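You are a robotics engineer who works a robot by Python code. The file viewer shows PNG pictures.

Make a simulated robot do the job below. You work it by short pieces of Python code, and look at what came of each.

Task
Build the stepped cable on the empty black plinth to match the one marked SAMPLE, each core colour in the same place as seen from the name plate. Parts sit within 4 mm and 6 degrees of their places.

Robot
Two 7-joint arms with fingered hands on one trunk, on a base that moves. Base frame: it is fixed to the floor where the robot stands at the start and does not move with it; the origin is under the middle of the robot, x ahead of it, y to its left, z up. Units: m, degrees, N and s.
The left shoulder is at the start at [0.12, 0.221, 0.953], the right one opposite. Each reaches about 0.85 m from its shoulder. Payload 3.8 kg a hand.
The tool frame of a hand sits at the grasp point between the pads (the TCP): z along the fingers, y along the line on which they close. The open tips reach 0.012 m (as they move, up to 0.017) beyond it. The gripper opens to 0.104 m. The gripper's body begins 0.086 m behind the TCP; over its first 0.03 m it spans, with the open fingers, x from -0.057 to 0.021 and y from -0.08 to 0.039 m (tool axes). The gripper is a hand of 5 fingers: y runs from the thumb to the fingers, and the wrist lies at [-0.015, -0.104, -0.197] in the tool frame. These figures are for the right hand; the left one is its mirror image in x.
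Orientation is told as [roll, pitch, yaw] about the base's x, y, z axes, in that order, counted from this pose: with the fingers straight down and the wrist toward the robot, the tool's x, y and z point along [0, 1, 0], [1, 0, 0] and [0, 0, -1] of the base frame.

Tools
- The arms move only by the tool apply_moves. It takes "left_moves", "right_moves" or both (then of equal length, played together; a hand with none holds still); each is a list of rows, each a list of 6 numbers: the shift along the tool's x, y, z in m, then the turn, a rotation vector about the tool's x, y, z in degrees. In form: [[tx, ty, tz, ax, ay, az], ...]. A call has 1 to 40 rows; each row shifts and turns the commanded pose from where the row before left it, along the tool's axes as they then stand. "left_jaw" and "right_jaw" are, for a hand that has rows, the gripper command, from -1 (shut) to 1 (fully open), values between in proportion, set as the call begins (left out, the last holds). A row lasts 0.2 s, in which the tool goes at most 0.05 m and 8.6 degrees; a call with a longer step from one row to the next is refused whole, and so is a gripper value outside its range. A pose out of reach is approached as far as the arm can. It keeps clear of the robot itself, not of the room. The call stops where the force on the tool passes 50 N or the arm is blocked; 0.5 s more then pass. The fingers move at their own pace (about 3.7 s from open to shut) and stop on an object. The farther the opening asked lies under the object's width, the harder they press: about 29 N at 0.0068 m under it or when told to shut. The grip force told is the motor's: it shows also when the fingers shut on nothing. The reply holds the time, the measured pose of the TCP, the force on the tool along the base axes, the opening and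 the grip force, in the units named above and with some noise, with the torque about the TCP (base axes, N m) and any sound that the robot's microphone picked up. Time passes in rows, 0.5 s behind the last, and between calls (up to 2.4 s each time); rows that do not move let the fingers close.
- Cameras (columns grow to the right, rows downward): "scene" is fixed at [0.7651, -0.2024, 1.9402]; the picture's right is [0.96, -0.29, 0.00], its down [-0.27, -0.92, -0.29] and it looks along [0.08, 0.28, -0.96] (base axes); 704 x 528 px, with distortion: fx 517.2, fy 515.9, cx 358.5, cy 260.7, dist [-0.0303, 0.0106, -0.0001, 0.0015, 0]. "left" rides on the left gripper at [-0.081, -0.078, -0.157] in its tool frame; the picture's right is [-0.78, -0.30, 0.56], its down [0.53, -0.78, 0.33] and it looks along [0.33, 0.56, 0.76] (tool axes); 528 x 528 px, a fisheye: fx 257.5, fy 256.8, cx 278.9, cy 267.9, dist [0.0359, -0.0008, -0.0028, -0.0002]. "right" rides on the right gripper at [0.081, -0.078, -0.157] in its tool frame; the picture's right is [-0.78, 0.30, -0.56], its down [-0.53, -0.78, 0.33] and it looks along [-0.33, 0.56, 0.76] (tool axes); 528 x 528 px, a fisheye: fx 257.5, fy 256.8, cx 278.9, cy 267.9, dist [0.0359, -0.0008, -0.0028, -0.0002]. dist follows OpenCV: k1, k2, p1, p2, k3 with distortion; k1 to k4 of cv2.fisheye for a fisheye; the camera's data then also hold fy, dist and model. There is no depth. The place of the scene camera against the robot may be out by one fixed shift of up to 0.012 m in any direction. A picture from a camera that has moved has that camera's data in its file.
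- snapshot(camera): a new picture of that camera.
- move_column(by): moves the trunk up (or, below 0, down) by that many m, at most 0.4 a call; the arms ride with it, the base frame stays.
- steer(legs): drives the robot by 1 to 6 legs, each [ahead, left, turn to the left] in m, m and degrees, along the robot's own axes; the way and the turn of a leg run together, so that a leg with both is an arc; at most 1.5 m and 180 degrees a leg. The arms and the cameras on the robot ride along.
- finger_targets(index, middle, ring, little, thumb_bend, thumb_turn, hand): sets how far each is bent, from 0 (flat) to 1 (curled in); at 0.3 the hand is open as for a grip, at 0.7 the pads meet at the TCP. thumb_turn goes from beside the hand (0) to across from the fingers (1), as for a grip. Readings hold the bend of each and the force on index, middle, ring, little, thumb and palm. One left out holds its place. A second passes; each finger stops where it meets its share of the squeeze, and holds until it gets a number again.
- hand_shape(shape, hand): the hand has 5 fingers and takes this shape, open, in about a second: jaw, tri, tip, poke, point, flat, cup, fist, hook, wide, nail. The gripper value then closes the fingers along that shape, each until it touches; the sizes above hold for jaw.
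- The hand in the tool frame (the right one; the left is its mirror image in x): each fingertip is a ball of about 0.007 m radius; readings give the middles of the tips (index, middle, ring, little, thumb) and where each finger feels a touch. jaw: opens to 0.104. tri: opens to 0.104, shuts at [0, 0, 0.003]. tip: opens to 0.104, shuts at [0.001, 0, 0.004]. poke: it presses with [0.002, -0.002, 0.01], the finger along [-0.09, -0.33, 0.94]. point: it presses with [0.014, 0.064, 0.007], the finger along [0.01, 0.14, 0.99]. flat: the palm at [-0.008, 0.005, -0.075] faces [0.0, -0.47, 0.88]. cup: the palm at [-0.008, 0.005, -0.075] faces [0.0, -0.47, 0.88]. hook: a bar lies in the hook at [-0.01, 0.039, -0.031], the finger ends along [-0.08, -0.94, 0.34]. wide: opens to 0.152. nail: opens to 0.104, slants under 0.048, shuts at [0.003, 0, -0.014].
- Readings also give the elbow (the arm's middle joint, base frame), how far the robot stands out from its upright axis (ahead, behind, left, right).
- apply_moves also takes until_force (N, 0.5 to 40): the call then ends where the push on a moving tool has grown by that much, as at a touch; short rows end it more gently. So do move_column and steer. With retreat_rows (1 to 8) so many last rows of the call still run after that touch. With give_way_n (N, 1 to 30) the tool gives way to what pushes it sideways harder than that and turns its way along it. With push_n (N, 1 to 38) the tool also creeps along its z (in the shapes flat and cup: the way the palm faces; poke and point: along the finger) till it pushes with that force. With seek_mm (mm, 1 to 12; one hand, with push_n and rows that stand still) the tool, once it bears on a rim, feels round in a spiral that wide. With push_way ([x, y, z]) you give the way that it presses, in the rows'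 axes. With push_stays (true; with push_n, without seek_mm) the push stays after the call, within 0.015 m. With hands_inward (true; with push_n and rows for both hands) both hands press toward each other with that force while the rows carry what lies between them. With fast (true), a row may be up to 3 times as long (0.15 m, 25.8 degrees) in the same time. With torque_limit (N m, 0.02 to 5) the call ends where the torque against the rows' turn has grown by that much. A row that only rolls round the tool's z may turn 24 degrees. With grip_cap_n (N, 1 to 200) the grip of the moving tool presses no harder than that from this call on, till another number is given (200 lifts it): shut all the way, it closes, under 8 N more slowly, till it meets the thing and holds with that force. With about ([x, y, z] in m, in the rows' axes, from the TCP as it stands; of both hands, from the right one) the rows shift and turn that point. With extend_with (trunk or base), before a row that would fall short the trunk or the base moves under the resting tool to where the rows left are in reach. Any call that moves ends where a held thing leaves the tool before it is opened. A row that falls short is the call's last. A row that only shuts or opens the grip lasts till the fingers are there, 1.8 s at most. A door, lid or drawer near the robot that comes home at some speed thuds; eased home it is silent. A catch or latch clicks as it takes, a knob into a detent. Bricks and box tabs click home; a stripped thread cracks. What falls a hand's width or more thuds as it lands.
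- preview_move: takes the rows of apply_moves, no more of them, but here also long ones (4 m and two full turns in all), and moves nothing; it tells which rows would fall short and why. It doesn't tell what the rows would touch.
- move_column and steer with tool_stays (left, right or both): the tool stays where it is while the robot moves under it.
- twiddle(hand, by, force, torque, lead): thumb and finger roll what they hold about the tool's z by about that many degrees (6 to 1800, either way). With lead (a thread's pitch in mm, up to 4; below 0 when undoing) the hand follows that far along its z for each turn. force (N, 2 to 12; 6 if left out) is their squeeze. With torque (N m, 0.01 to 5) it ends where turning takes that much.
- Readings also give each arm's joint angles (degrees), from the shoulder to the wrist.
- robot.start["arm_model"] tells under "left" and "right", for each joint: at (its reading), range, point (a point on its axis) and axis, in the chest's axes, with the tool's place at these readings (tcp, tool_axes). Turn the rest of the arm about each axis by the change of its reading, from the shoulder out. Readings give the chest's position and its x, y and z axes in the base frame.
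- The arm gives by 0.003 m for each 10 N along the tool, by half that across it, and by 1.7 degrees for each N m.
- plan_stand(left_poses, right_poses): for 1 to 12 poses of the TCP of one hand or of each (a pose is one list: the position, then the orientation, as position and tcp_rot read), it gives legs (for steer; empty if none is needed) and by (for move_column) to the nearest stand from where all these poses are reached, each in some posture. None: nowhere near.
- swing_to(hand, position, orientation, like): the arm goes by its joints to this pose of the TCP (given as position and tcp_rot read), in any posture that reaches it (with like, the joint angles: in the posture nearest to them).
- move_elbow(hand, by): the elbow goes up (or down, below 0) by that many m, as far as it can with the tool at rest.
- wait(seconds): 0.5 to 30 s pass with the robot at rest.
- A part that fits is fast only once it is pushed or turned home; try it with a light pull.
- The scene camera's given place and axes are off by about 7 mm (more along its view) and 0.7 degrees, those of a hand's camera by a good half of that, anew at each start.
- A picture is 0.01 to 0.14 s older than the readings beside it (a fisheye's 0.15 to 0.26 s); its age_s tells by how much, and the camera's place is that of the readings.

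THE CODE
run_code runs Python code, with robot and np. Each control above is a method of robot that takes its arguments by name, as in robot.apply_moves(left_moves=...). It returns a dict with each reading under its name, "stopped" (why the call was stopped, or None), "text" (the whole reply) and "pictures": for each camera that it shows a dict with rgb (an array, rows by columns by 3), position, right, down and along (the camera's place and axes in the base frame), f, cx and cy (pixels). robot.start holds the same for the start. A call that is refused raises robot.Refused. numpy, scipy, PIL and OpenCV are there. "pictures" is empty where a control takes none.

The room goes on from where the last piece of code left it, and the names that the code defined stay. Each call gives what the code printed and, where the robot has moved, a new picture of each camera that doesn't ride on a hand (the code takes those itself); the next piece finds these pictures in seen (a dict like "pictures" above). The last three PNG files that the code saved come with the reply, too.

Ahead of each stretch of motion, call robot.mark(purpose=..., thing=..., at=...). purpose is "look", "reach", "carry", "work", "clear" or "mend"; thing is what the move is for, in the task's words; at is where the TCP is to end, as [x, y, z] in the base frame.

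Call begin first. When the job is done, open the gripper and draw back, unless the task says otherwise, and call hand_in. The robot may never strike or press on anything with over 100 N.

Request:
begin()

```text
The code runs in /workdir/runs/start0.
clock: 0.0
left_position: [0.4129, 0.2856, 1.1035]
left_tcp_rot: [0.1, 0.1, -0.1]
left_contact_force: [-0.3, 0.3, -0.9]
left_ft_torque: [0.0, 0.0, 0.02]
left_gripper_width: 0.1036
left_grip_force: 0.0
left_shape: jaw
left_bend: [0.3, 0.3, 0.3, 0.3, 0.3, 0.97]
left_finger forces: [0.0, 0.1, 0.0, 0.0, 0.1, 0.0]
left_fingertips: [[-0.0056, 0.0582, 0.003], [0.0111, 0.0592, 0.0043], [0.0279, 0.0598, 0.0], [0.0434, 0.058, -0.0194], [-0.0001, -0.0582, 0.0016]]
left_joint angles: [154.3, 69.0, -66.4, 110.2, 101.8, -115.2, 44.2]
left_elbow: [0.213, 0.4829, 1.0479]
right_position: [0.5094, -0.0719, 1.1118]
right_tcp_rot: [0.0, 0.0, 0.0]
right_contact_force: [-0.2, -0.3, -0.1]
right_ft_torque: [-0.02, 0.02, -0.02]
right_gripper_width: 0.104
right_grip_force: 0.1
right_shape: jaw
right_bend: [0.3, 0.3, 0.3, 0.3, 0.3, 0.97]
right_finger forces: [0.0, 0.0, 0.1, 0.0, 0.0, 0.1]
right_fingertips: [[0.0058, 0.0579, 0.0032], [-0.011, 0.0595, 0.0042], [-0.0278, 0.0591, -0.0003], [-0.0434, 0.057, -0.0195], [-0.0003, -0.0588, 0.0023]]
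right_joint angles: [142.5, 27.6, -61.4, 91.7, -96.6, 115.1, -119.0]
right_elbow: [0.3512, -0.3346, 1.0972]
trunk travel left (down, up): [-0.062, 0.394]
robot x, y, heading: [0.0022, -0.0004, 0.2]
stands out: [0.585, 0.316, 0.556, 0.41]
chest position: [0.0841, 0.0006, 0.9676]
chest axes: [[0.9198, 0.0, -0.3923], [0.0, 1.0, -0.0001], [0.3923, 0.0001, 0.9198]]
at 0 s; pictures: scene
```

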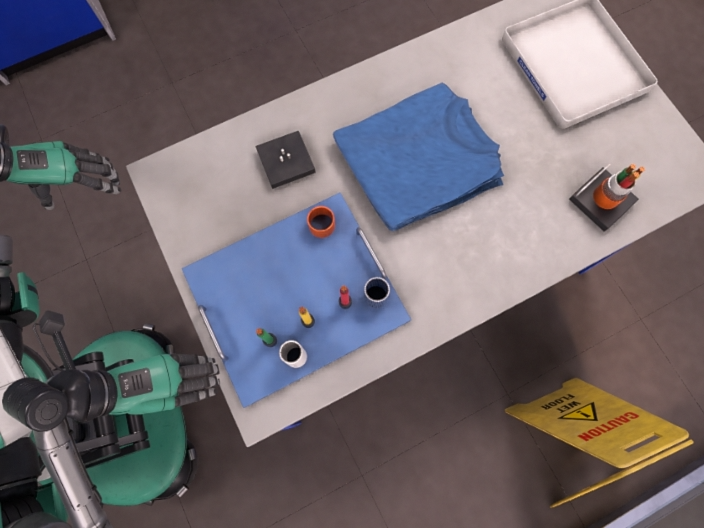

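```python
import numpy as np, cv2
from PIL import Image
print(robot.start.keys())
print(robot.start['arm_model'])
s=robot.snapshot(camera='scene')
p=s['pictures']['scene']
print({k:v for k,v in p.items() if k!='rgb'})
im=Image.fromarray(p['rgb'])
im.resize((1408,1056),Image.LANCZOS).save('scene.png')
for c in ['left','right']:
    q=robot.snapshot(camera=c)['pictures'][c]
    print({k:v for k,v in q.items() if k!='rgb'})
    Image.fromarray(q['rgb']).resize((1056,1056),Image.LANCZOS).save(c+'.png')
```

```text
dict_keys(['stopped', 'text', 'clock', 'left_position', 'left_tcp_rot', 'left_contact_force', 'left_ft_torque', 'left_gripper_width', 'left_grip_force', 'left_shape', 'left_bend', 'left_finger forces', 'left_fingertips', 'left_joint angles', 'left_elbow', 'right_position', 'right_tcp_rot', 'right_contact_force', 'right_ft_torque', 'right_gripper_width', 'right_grip_force', 'right_shape', 'right_bend', 'right_finger forces', 'right_fingertips', 'right_joint angles', 'right_elbow', 'trunk travel left (down, up)', 'robot x, y, heading', 'stands out', 'chest position', 'chest axes', 'pictures', 'arm_model'])
{'left': {'at': [154.3, 68.99, -66.39, 110.17, 101.76, -115.17, 44.17], 'range': [[-66.0, 170.0], [-23.0, 147.0], [-147.0, 147.0], [2.0, 144.0], [-164.0, 164.0], [-115.0, 115.0], [-172.0, 172.0]], 'point': [[0.0396, 0.152, 0.0002], [0.0396, 0.221, 0.0002], [0.0532, 0.3028, 0.0285], [0.0852, 0.4839, 0.1225], [0.085, 0.4403, 0.2224], [0.0751, 0.2997, 0.3953], [0.1227, 0.2998, 0.3679]], 'axis': [[0.0, -1.0, -0.0001], [-0.9012, -0.0001, 0.4333], [-0.1554, -0.9335, -0.3232], [0.9878, -0.1436, -0.0601], [0.0445, 0.6303, -0.7751], [-0.3474, -0.7177, -0.6036], [-0.8667, -0.0001, 0.4989]], 'slides': [False, False, False, False, False, False, False], 'tcp': [0.2485, 0.2847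, 0.2548], 'tool_axes': [[-0.0003, 1.0, -0.0004], [0.92, 0.0004, 0.3919], [0.3919, -0.0002, -0.92]]}, 'right': {'at': [142.49, 27.56, -61.38, 91.73, -96.61, 115.12, -119.01], 'range': [[-66.0, 170.0], [-23.0, 147.0], [-147.0, 147.0], [2.0, 144.0], [-164.0, 164.0], [-115.0, 115.0], [-172.0, 172.0]], 'point': [[0.0396, -0.1521, 0.0001], [0.0396, -0.2212, 0.0001], [0.0869, -0.2617, 0.0618], [0.1932, -0.3333, 0.2237], [0.1934, -0.2632, 0.3072], [0.1601, -0.0866, 0.4393], [0.2078, -0.0866, 0.4119]], 'axis': [[0.0, -1.0, -0.0001], [0.7935, 0.0001, -0.6086], [0.5395, -0.4628, 0.7034], [-0.8314, -0.4247, 0.3583], [-0.1492, 0.7917, 0.5924], [-0.436, 0.485, -0.758], [0.8669, 0.0002, -0.4985]], 'slides': [False, False, False, False, False, False, False], 'tcp': [0.3336, -0.0716, 0.2989], 'tool_axes': [[-0.0001, 1.0, 0.0001], [0.9198, 0.0001, 0.3923], [0.3923, 0.0002, -0.9198]]}}
{'position': array([ 0.7651, -0.2024,  1.9402]), 'right': array([ 0.9582, -0.2861,  0.    ]), 'down': array([-0.274 , -0.9178, -0.2875]), 'along': array([ 0.0822,  0.2755, -0.9578]), 'f': 517.2, 'cx': 358.5, 'cy': 260.7, 'fy': 515.9, 'dist': array([-0.0303,  0.0106, -0.0001,  0.0015,  0.    ]), 'model': 'radial', 'age_s': 0.04}
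{'position': array([0.3335, 0.204 , 1.262 ]), 'right': array([-0.2964, -0.7759, -0.557 ]), 'down': array([-0.7764,  0.5353, -0.3325]), 'along': array([ 0.5561,  0.3339, -0.7611]), 'f': 257.5, 'cx': 278.9, 'cy': 267.9, 'fy': 256.8, 'dist': array([ 0.0359, -0.0008, -0.0028, -0.0002]), 'model': 'fisheye', 'age_s': 0.224}
{'position': array([0.4322, 0.0092, 1.267 ]), 'right': array([ 0.2969, -0.7751,  0.5577]), 'down': array([-0.7772, -0.5355, -0.3305]), 'along': array([ 0.5549, -0.3353, -0.7613]), 'f': 257.5, 'cx': 278.9, 'cy': 267.9, 'fy': 256.8, 'dist': array([ 0.0359, -0.0008, -0.0028, -0.0002]), 'model': 'fisheye', 'age_s': 0.174}
at 0 s; pictures: scene.png, left.png, right.png
```

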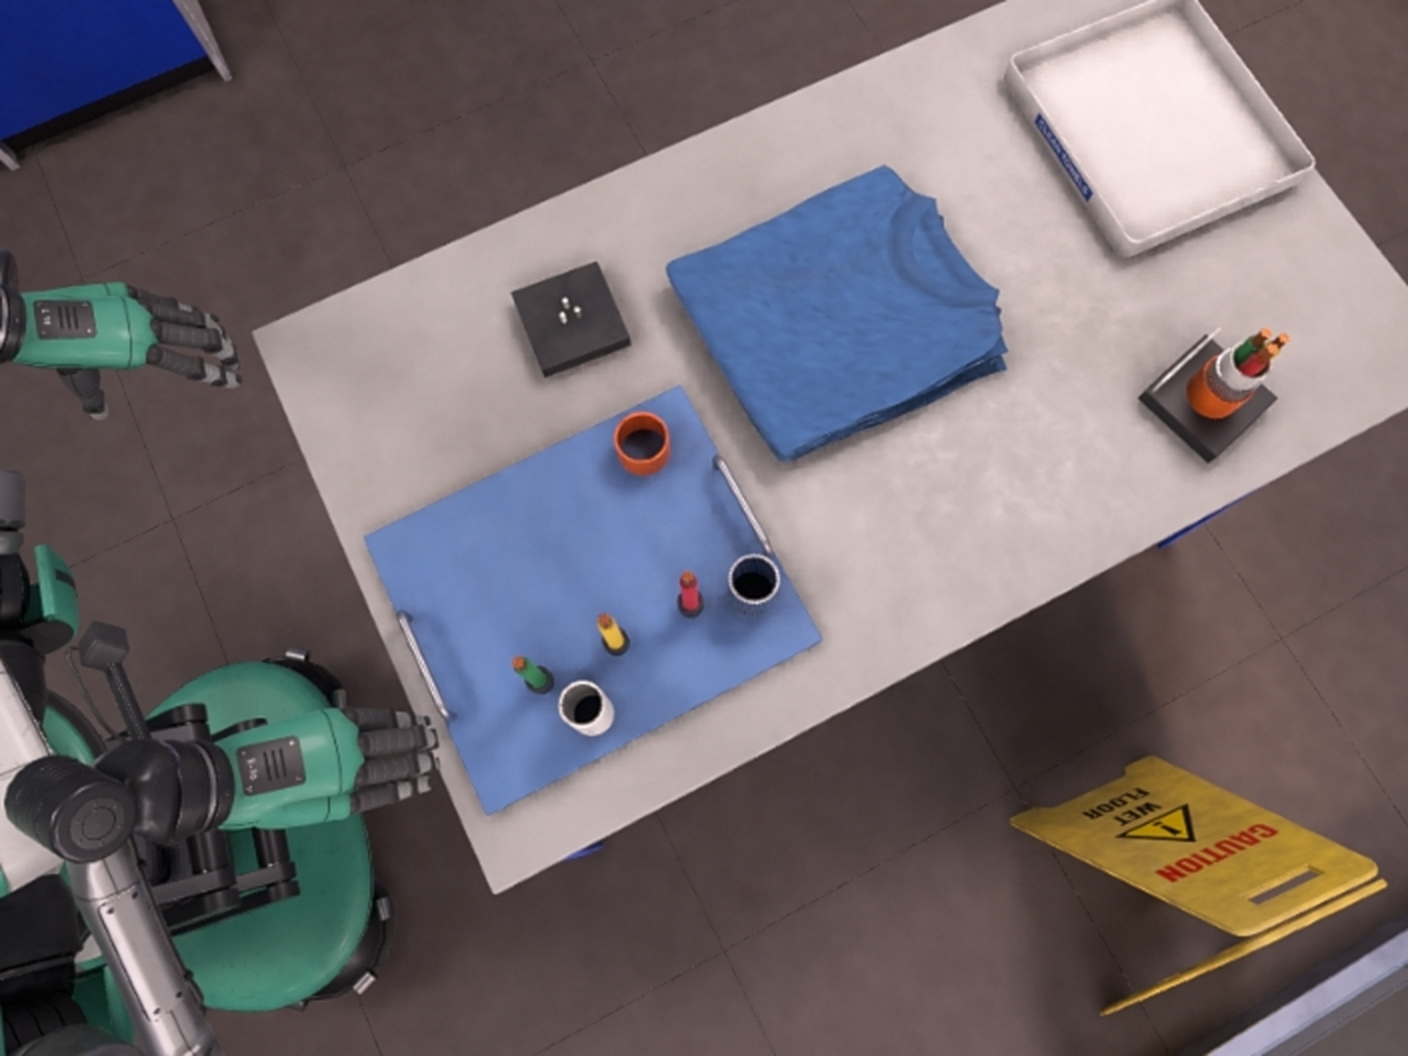

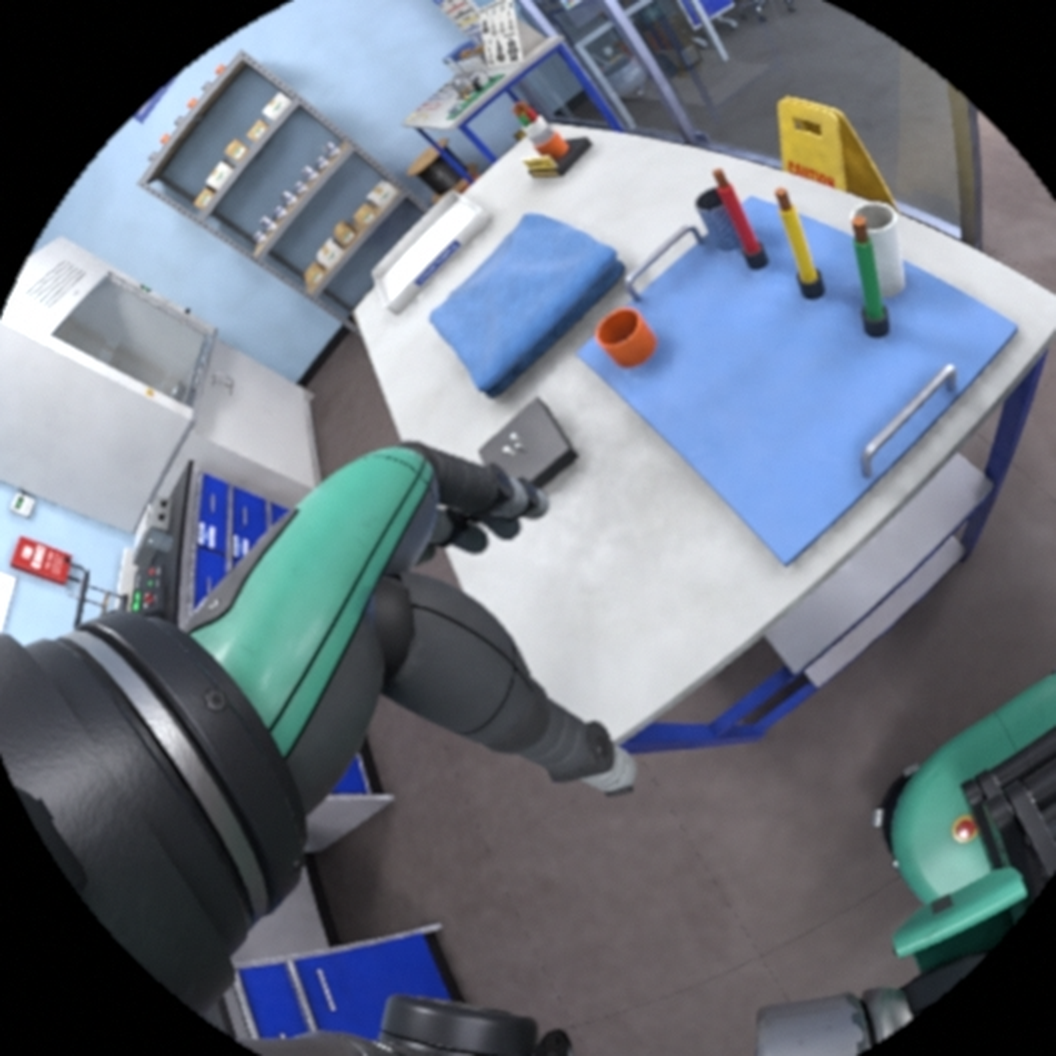

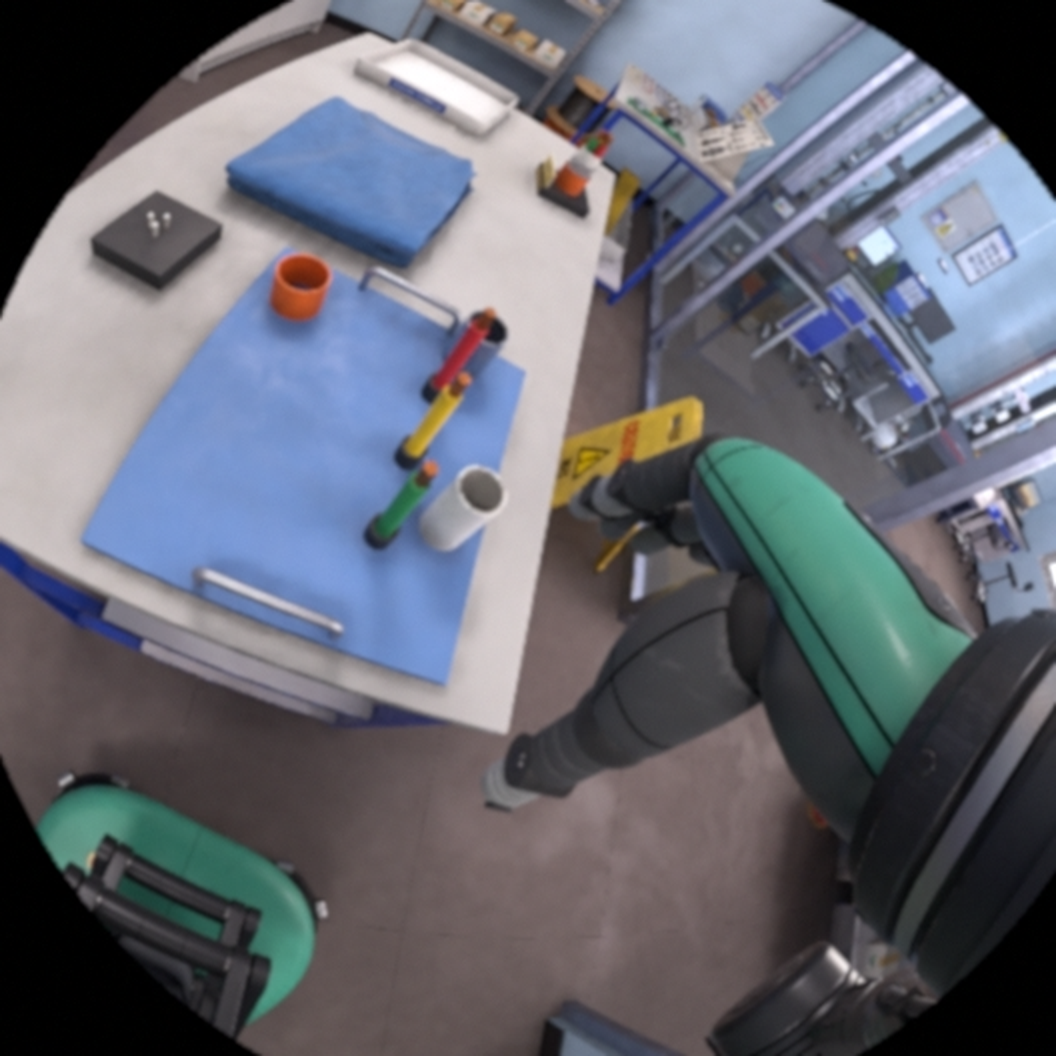

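```python
def avg(c,n=8):
    ps=[robot.snapshot(camera=c)['pictures'][c] for _ in range(n)]
    p=dict(ps[-1]); p['rgb']=np.mean([q['rgb'].astype(float) for q in ps],0).round().astype(np.uint8)
    p['position']=np.mean([q['position'] for q in ps],0)
    for k in ['right','down','along']: p[k]=np.mean([q[k] for q in ps],0)
    return p
S0=avg('scene');L0=avg('left');R0=avg('right')
from PIL import ImageDraw
def crop(p,x0,y0,w,h,k=10,grid=10,gam=1.0):
    a=p['rgb'] if isinstance(p,dict) else p
    a=(255*(a/255.)**gam).astype(np.uint8)
    im=Image.fromarray(a).crop((x0,y0,x0+w,y0+h)).resize((w*k,h*k),Image.BICUBIC)
    d=ImageDraw.Draw(im)
    if grid:
        for x in range((x0//grid+1)*grid,x0+w,grid):
            X=(x-x0+.5)*k; d.line([X,0,X,8],fill=(255,255,0)); d.text((X+2,8),str(x),fill=(255,255,0))
        for y in range((y0//grid+1)*grid,y0+h,grid):
            Y=(y-y0+.5)*k; d.line([0,Y,8,Y],fill=(255,255,0)); d.text((10,Y-5),str(y),fill=(255,255,0))
    return im
crop(S0,245,120,80,80,12,gam=.6).save('a.png')
crop(S0,560,150,96,90,11,gam=.7).save('b.png')
crop(S0,240,195,170,185,6).save('c.png')
print(robot.snapshot(camera='scene')['text'])
```

```text
taken
at 0 s; pictures: a.png, b.png, c.png
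```

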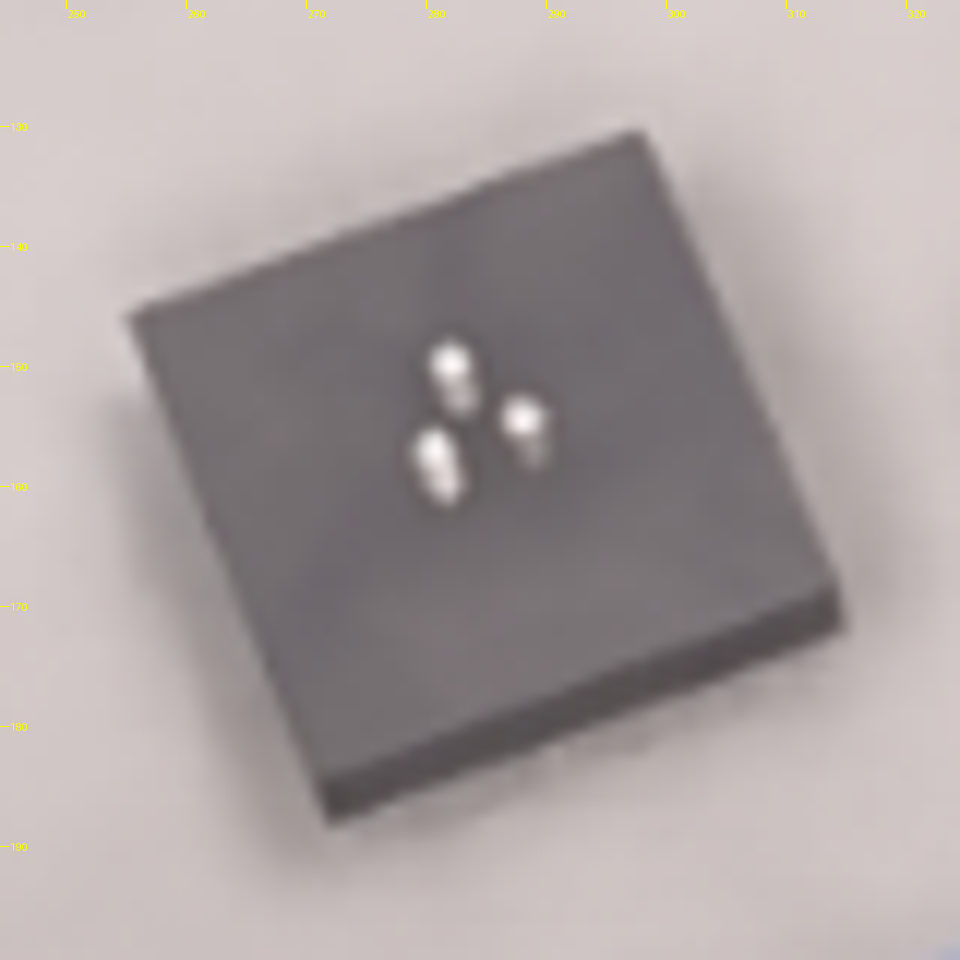

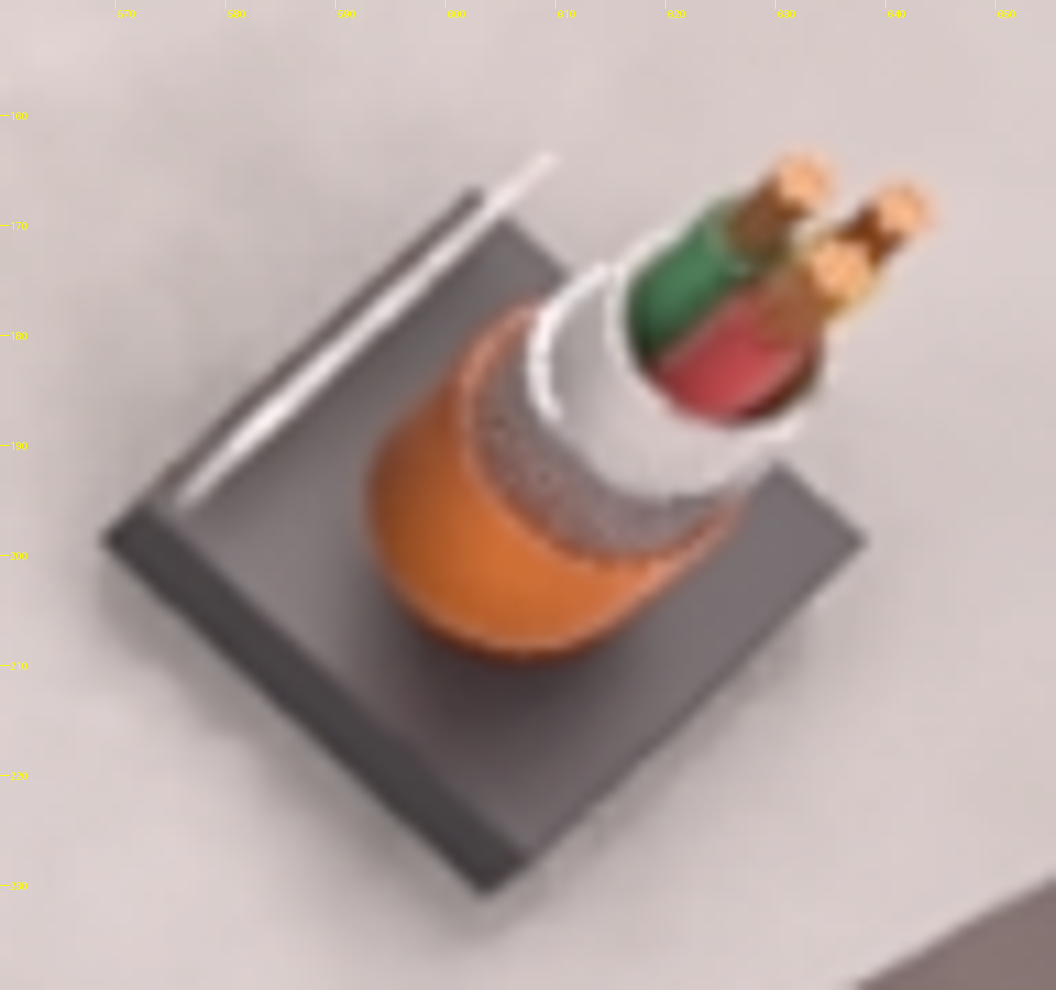

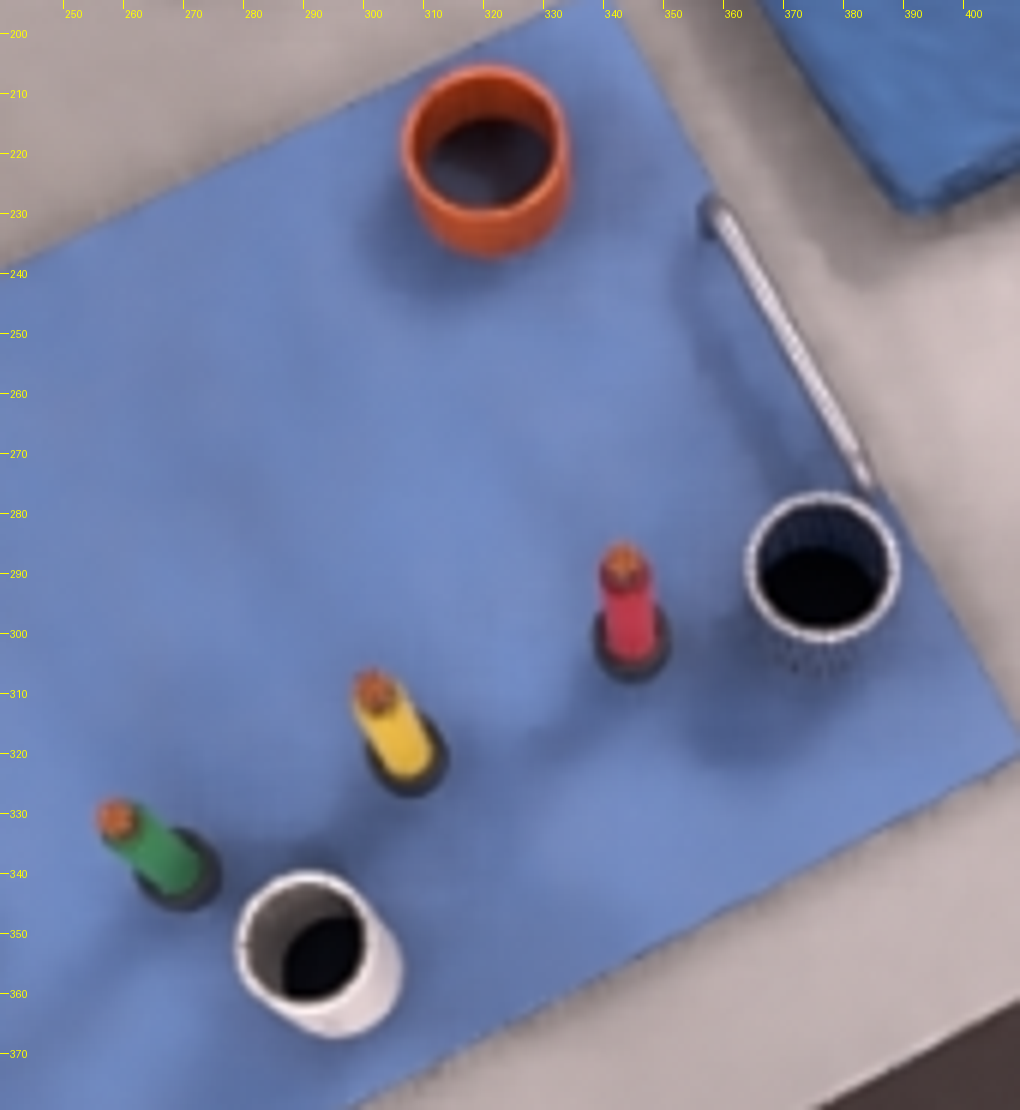

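```python
def side(ims):
    W=sum(i.width for i in ims);H=max(i.height for i in ims)
    o=Image.new('RGB',(W,H));x=0
    for i in ims:o.paste(i,(x,0));x+=i.width
    return o
side([crop(L0,245,40,60,60,12,gam=.8),crop(R0,258,55,60,60,12,gam=.8)]).save('a.png')
side([crop(L0,230,190,70,70,10,gam=.7),crop(R0,40,85,76,70,10,gam=.7)]).save('b.png')
side([crop(L0,335,75,130,110,6,gam=.9),crop(R0,170,145,100,140,7,gam=.9)]).save('c.png')
```

```text
at 0 s; pictures: a.png, b.png, c.png
```

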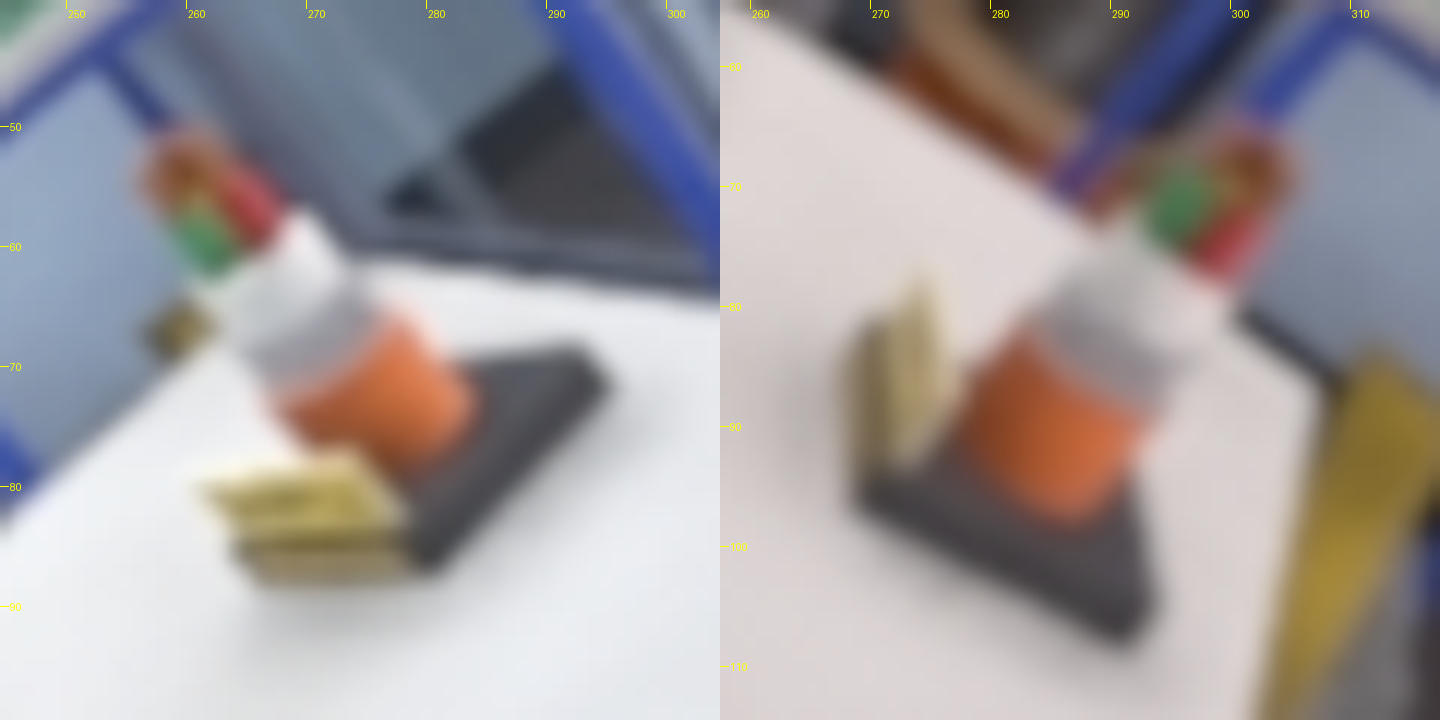

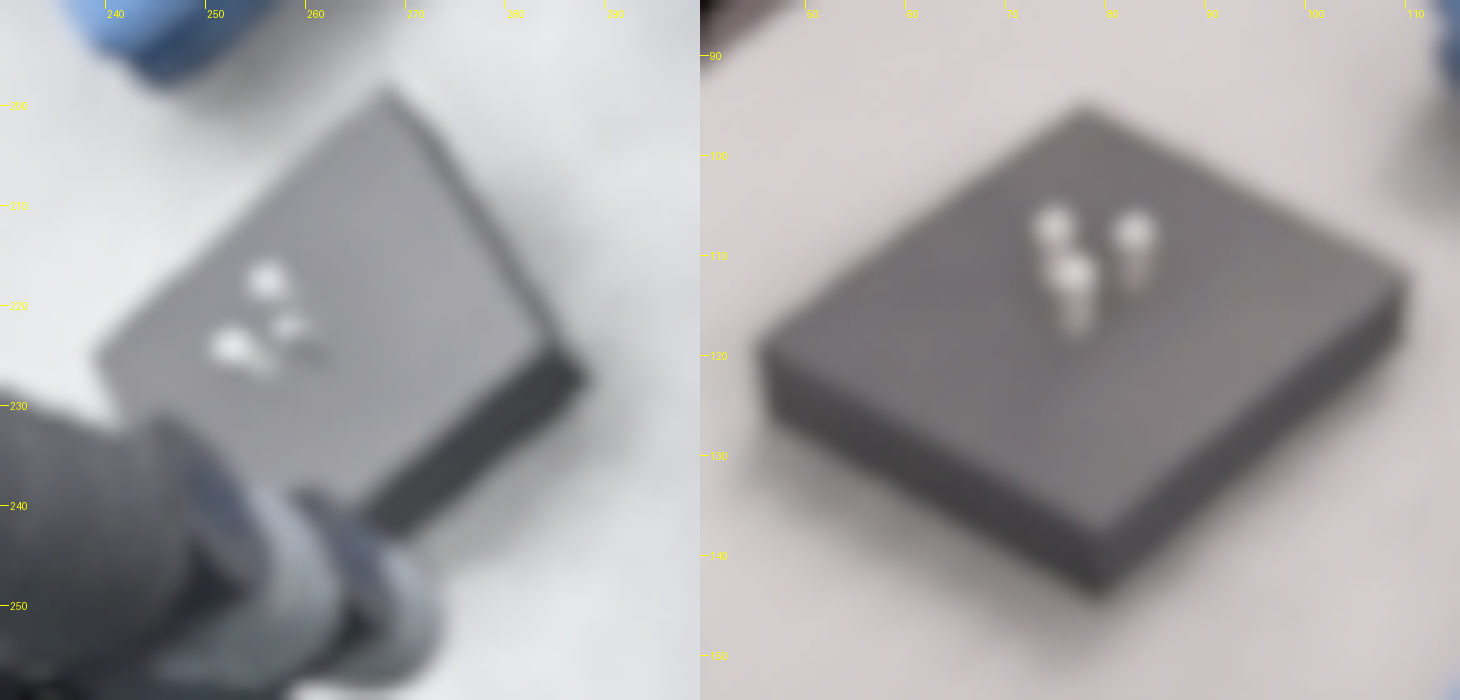

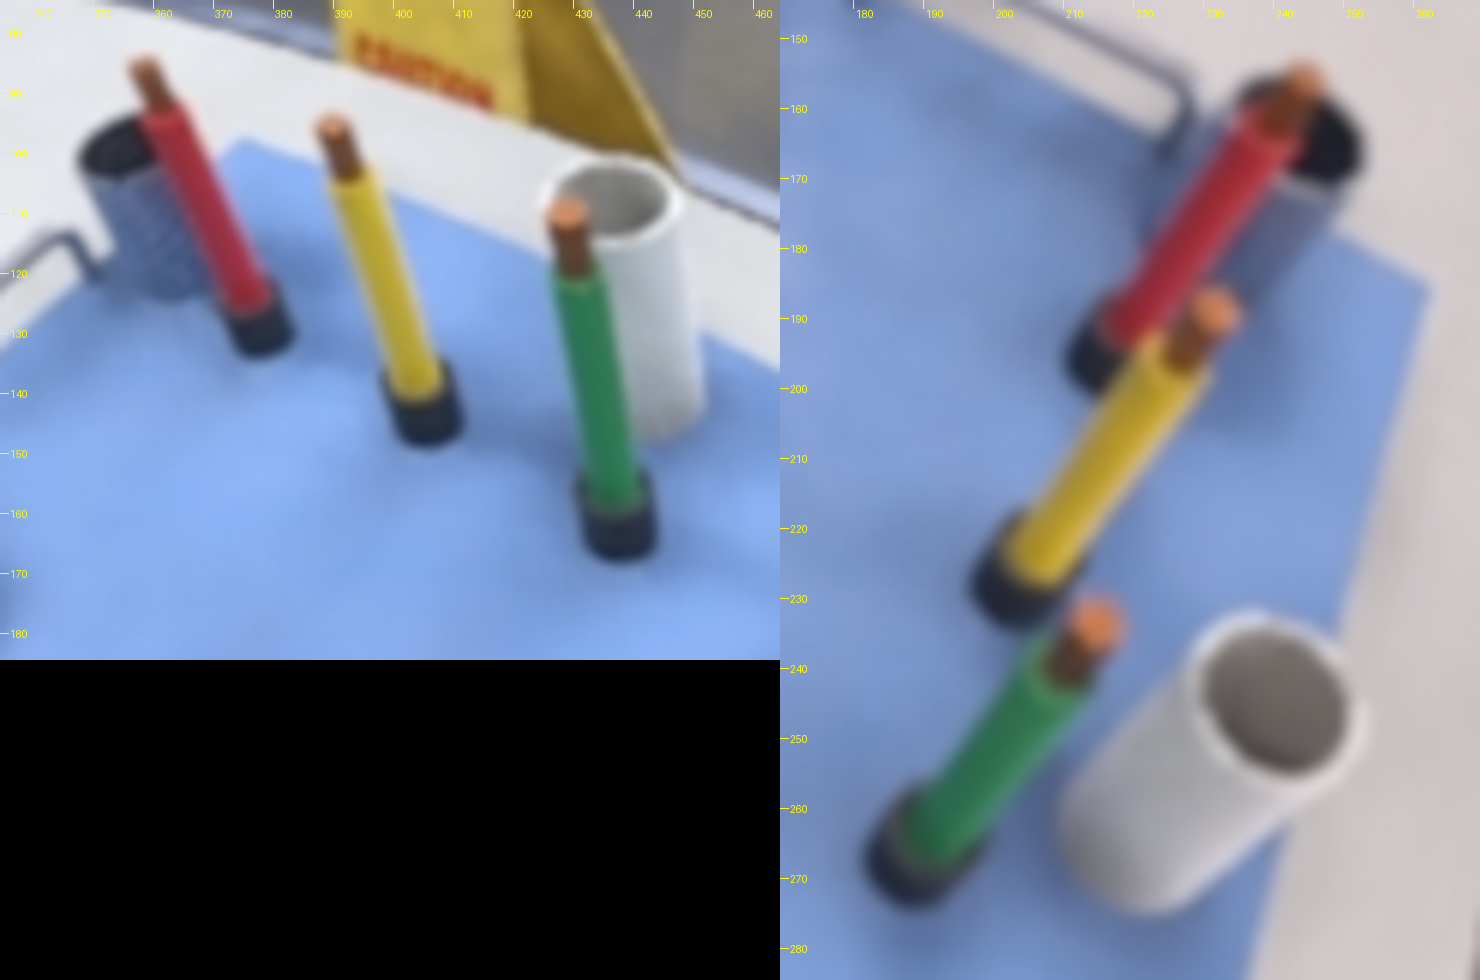

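```python
from scipy.spatial.transform import Rotation as Rot
from scipy.optimize import least_squares
np.set_printoptions(precision=4,suppress=True,linewidth=150)
def Rc(p):
    M=np.array([p['right'],p['down'],p['along']]).T
    u,_,vt=np.linalg.svd(M); return u@vt
def Kc(p): return np.array([[p['f'],0,p['cx']],[0,p['fy'],p['cy']],[0,0,1.]])
def proj(p,X):
    X=np.atleast_2d(np.array(X,float)); Y=(X-p['position'])@Rc(p)
    d=p['dist']
    if p['model']=='fisheye':
        r=np.hypot(Y[:,0],Y[:,1]); th=np.arctan2(r,Y[:,2])
        td=th*(1+d[0]*th**2+d[1]*th**4+d[2]*th**6+d[3]*th**8)
        x=Y[:,0]/np.maximum(r,1e-9)*td;y=Y[:,1]/np.maximum(r,1e-9)*td
    else:
        a=Y[:,0]/Y[:,2];b=Y[:,1]/Y[:,2];r2=a*a+b*b
        k=1+d[0]*r2+d[1]*r2**2+d[4]*r2**3
        x=a*k+2*d[2]*a*b+d[3]*(r2+2*a*a);y=b*k+d[2]*(r2+2*b*b)+2*d[3]*a*b
    return np.c_[p['f']*x+p['cx'],p['fy']*y+p['cy']]
def ray(p,uv):
    uv=np.array(uv,float).reshape(1,1,2)
    if p['model']=='fisheye': n=cv2.fisheye.undistortPoints(uv,Kc(p),np.array(p['dist'],float))
    else: n=cv2.undistortPoints(uv,Kc(p),np.array(p['dist'],float))
    v=Rc(p)@np.r_[n.ravel(),1]; return v/np.linalg.norm(v)
def onz(p,uv,z):
    v=ray(p,uv);o=p['position'];return o+v*(z-o[2])/v[2]
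def tri(obs):
    A=np.zeros((3,3));b=np.zeros(3)
    for p,uv in obs:
        v=ray(p,uv);M=np.eye(3)-np.outer(v,v);A+=M;b+=M@p['position']
    X=np.linalg.solve(A,b)
    return X,[np.round(proj(p,X)[0]-uv,1) for p,uv in obs]
def cp(x0,y0,k,X,Y,ox=0): return np.array([x0+(X-ox)/k-.5,y0+Y/k-.5])
F={}
sa=lambda X,Y:cp(245,120,12,X,Y); sc=lambda X,Y:cp(240,195,6,X,Y); sb=lambda X,Y:cp(560,150,11,X,Y)
lb=lambda X,Y:cp(230,190,10,X,Y); rb=lambda X,Y:cp(40,85,10,X,Y,700)
lc=lambda X,Y:cp(335,75,6,X,Y); rc=lambda X,Y:cp(170,145,7,X,Y,780)
la=lambda X,Y:cp(245,40,12,X,Y); ra=lambda X,Y:cp(258,55,12,X,Y,720)
F['pinA']=dict(S=sa(451,362),L=lb(231,345),R=rb(1054,226))
F['pinB']=dict(S=sa(522,417),L=lb(267,280),R=rb(1135,231))
F['pinC']=dict(S=sa(434,449),L=lb(288,327),R=rb(1074,272))
F['pl_NE']=dict(S=sa(641,127),R=rb(1085,101))
F['pl_NW']=dict(S=sa(125,316),R=rb(755,345))
F['pl_SE']=dict(S=sa(837,577),L=lb(388,86),R=rb(1411,272))
F['pl_SW']=dict(S=sa(316,780),L=lb(550,342),R=rb(1101,533))
F['pl_NE']['L']=lb(92,357)
F['pl_SWb']=dict(S=sa(329,828),L=lb(592,380),R=rb(1101,604))
F['red']=dict(S=sc(624,560),L=lc(143,66),R=rc(1306,78))
F['yel']=dict(S=sc(372,686),L=lc(332,125),R=rc(1217,311))
F['grn']=dict(S=sc(115,818),L=lc(568,213),R=rc(1098,625))
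F['wht']=dict(S=sc(306,939),L=lc(611,201),R=rc(1276,701))
F['gry']=dict(S=sc(822,567),R=rc(1300,130))
F['traySE']=dict(S=np.array([410.5,319.5]),L=lc(243,137),R=rc(1433,287))
F['smpW']=dict(S=sb(102,541),L=la(435,575),R=ra(850,507))
F['smpS']=dict(S=sb(485,898),L=la(615,388),R=ra(1130,655))
cams=dict(S=S0,L=L0,R=R0)
for k,v in F.items():
    X,e=tri([(cams[c],uv) for c,uv in v.items()]);print(k,X,e)
```

```text
pinA [0.7664 0.4005 0.8722] [array([2.2, 4.3]), array([-0.6,  1.2]), array([-1.9, -3.2])]
pinB [0.7765 0.3852 0.8727] [array([2.1, 4.2]), array([-0.5,  1. ]), array([-2.1, -3.1])]
pinC [0.7586 0.3842 0.8725] [array([2. , 3.9]), array([-0.4,  1.1]), array([-1.9, -3.1])]
pl_NE [0.8155 0.4485 0.8559] [array([2.4, 4.5]), array([-2. , -2.9]), array([-0.7,  1.1])]
pl_NW [0.7096 0.4436 0.8499] [array([2.9, 3.3]), array([-3.7, -2.1])]
pl_SE [0.8253 0.3435 0.8562] [array([1.7, 4.3]), array([-0.6,  1. ]), array([-1.8, -3. ])]
pl_SW [0.7196 0.3319 0.8566] [array([1.9, 3.7]), array([-0.1,  0.8]), array([-2.5, -3.1])]
pl_SWb [0.7189 0.3313 0.838 ] [array([1.8, 3.4]), array([0.4, 0.8]), array([-2.5, -3.3])]
red [0.804  0.0252 0.9763] [array([0.5, 2.9]), array([-0.1, -0.4]), array([-2.3, -2.2])]
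yel [0.7168 0.0089 0.977 ] [array([0.6, 2.6]), array([ 0.3, -0.9]), array([-3.2, -2.4])]
grn [ 0.6295 -0.0074  0.9771] [array([0.6, 1.9]), array([ 0.6, -1.1]), array([-3.4, -2.1])]
wht [ 0.672  -0.0545  0.9307] [array([0.2, 2.4]), array([ 0.3, -0.9]), array([-3. , -2.2])]
gry [0.8704 0.0194 0.9081] [array([0.3, 3.1]), array([-1.7, -2.4])]
traySE [ 0.9267 -0.0512  0.8407] [array([0.1, 3.1]), array([ 0. , -0.1]), array([-1.6, -2.2])]
smpW [1.3661 0.1085 0.8368] [array([0.4, 4.8]), array([-0.6,  0.9]), array([-0.2, -2.1])]
smpS [1.4116 0.0126 0.8348] [array([0.3, 4.7]), array([-0.4,  0.7]), array([-0.5, -2.1])]
at 0 s; pictures: none, as the robot has not moved
```

```python
R00=np.array([[0,1,0],[1,0,0],[0,0,-1.]]).T
def Rt(rpy): return Rot.from_euler('xyz',rpy,degrees=True).as_matrix()@R00
def rpy_of(R): return Rot.from_matrix(R@R00.T).as_euler('xyz',degrees=True)
def tips(r,h): return np.array(r[h+'_position'])+np.array(r[h+'_fingertips'])@Rt(r[h+'_tcp_rot']).T
def mark_on(im,uv,x0,y0,k,r=4,col=(255,0,0)):
    d=ImageDraw.Draw(im)
    for u,v in np.atleast_2d(uv):
        X=(u-x0+.5)*k;Y=(v-y0+.5)*k;d.ellipse([X-r,Y-r,X+r,Y+r],outline=col)
    return im
st=robot.start
a=mark_on(crop(S0,20,130,110,90,8),proj(S0,tips(st,'left')),20,130,8,r=30)
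b=mark_on(crop(S0,160,335,70,90,8),proj(S0,tips(st,'right')),160,335,8,r=34)
side([a,b]).save('a.png')
a=mark_on(crop(L0,200,210,130,200,5),proj(L0,tips(st,'left')),200,210,5,r=42)
b=mark_on(crop(R0,230,215,130,200,5),proj(R0,tips(st,'right')),230,215,5,r=42)
side([a,b]).save('b.png')
for uv in [(126.5,165),(247,446)]: print(onz(S0,uv,0.835))
for uv in [(186,450),(170,355),(140,330),(140,505)]: print('base',onz(S0,uv,0.25))
print(st['text'])
print(robot.snapshot(camera='left').keys())
```

```text
[0.3981 0.5024 0.835 ]
[ 0.5311 -0.1961  0.835 ]
base [ 0.2224 -0.1511  0.25  ]
base [0.2304 0.1516 0.25  ]
base [0.1499 0.2608 0.25  ]
base [ 0.0562 -0.2671  0.25  ]
clock: 0.0
left_position: [0.4129, 0.2856, 1.1035]
left_tcp_rot: [0.1, 0.1, -0.1]
left_contact_force: [-0.3, 0.3, -0.9]
left_ft_torque: [0.0, 0.0, 0.02]
left_gripper_width: 0.1036
left_grip_force: 0.0
left_shape: jaw
left_bend: [0.3, 0.3, 0.3, 0.3, 0.3, 0.97]
left_finger forces: [0.0, 0.1, 0.0, 0.0, 0.1, 0.0]
left_fingertips: [[-0.0056, 0.0582, 0.003], [0.0111, 0.0592, 0.0043], [0.0279, 0.0598, 0.0], [0.0434, 0.058, -0.0194], [-0.0001, -0.0582, 0.0016]]
left_joint angles: [154.3, 69.0, -66.4, 110.2, 101.8, -115.2, 44.2]
left_elbow: [0.213, 0.4829, 1.0479]
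right_position: [0.5094, -0.0719, 1.1118]
right_tcp_rot: [0.0, 0.0, 0.0]
right_contact_force: [-0.2, -0.3, -0.1]
right_ft_torque: [-0.02, 0.02, -0.02]
right_gripper_width: 0.104
right_grip_force: 0.1
right_shape: jaw
right_bend: [0.3, 0.3, 0.3, 0.3, 0.3, 0.97]
right_finger forces: [0.0, 0.0, 0.1, 0.0, 0.0, 0.1]
right_fingertips: [[0.0058, 0.0579, 0.0032], [-0.011, 0.0595, 0.0042], [-0.0278, 0.0591, -0.0003], [-0.0434, 0.057, -0.0195], [-0.0003, -0.0588, 0.0023]]
right_joint angles: [142.5, 27.6, -61.4, 91.7, -96.6, 115.1, -119.0]
right_elbow: [0.3512, -0.3346, 1.0972]
trunk travel left (down, up): [-0.062, 0.394]
robot x, y, heading: [0.0022, -0.0004, 0.2]
stands out: [0.585, 0.316, 0.556, 0.41]
chest position: [0.0841, 0.0006, 0.9676]
chest axes: [[0.9198, 0.0, -0.3923], [0.0, 1.0, -0.0001], [0.3923, 0.0001, 0.9198]]
dict_keys(['stopped', 'text', 'taken', 'pictures'])
at 0 s; pictures: a.png, b.png
```

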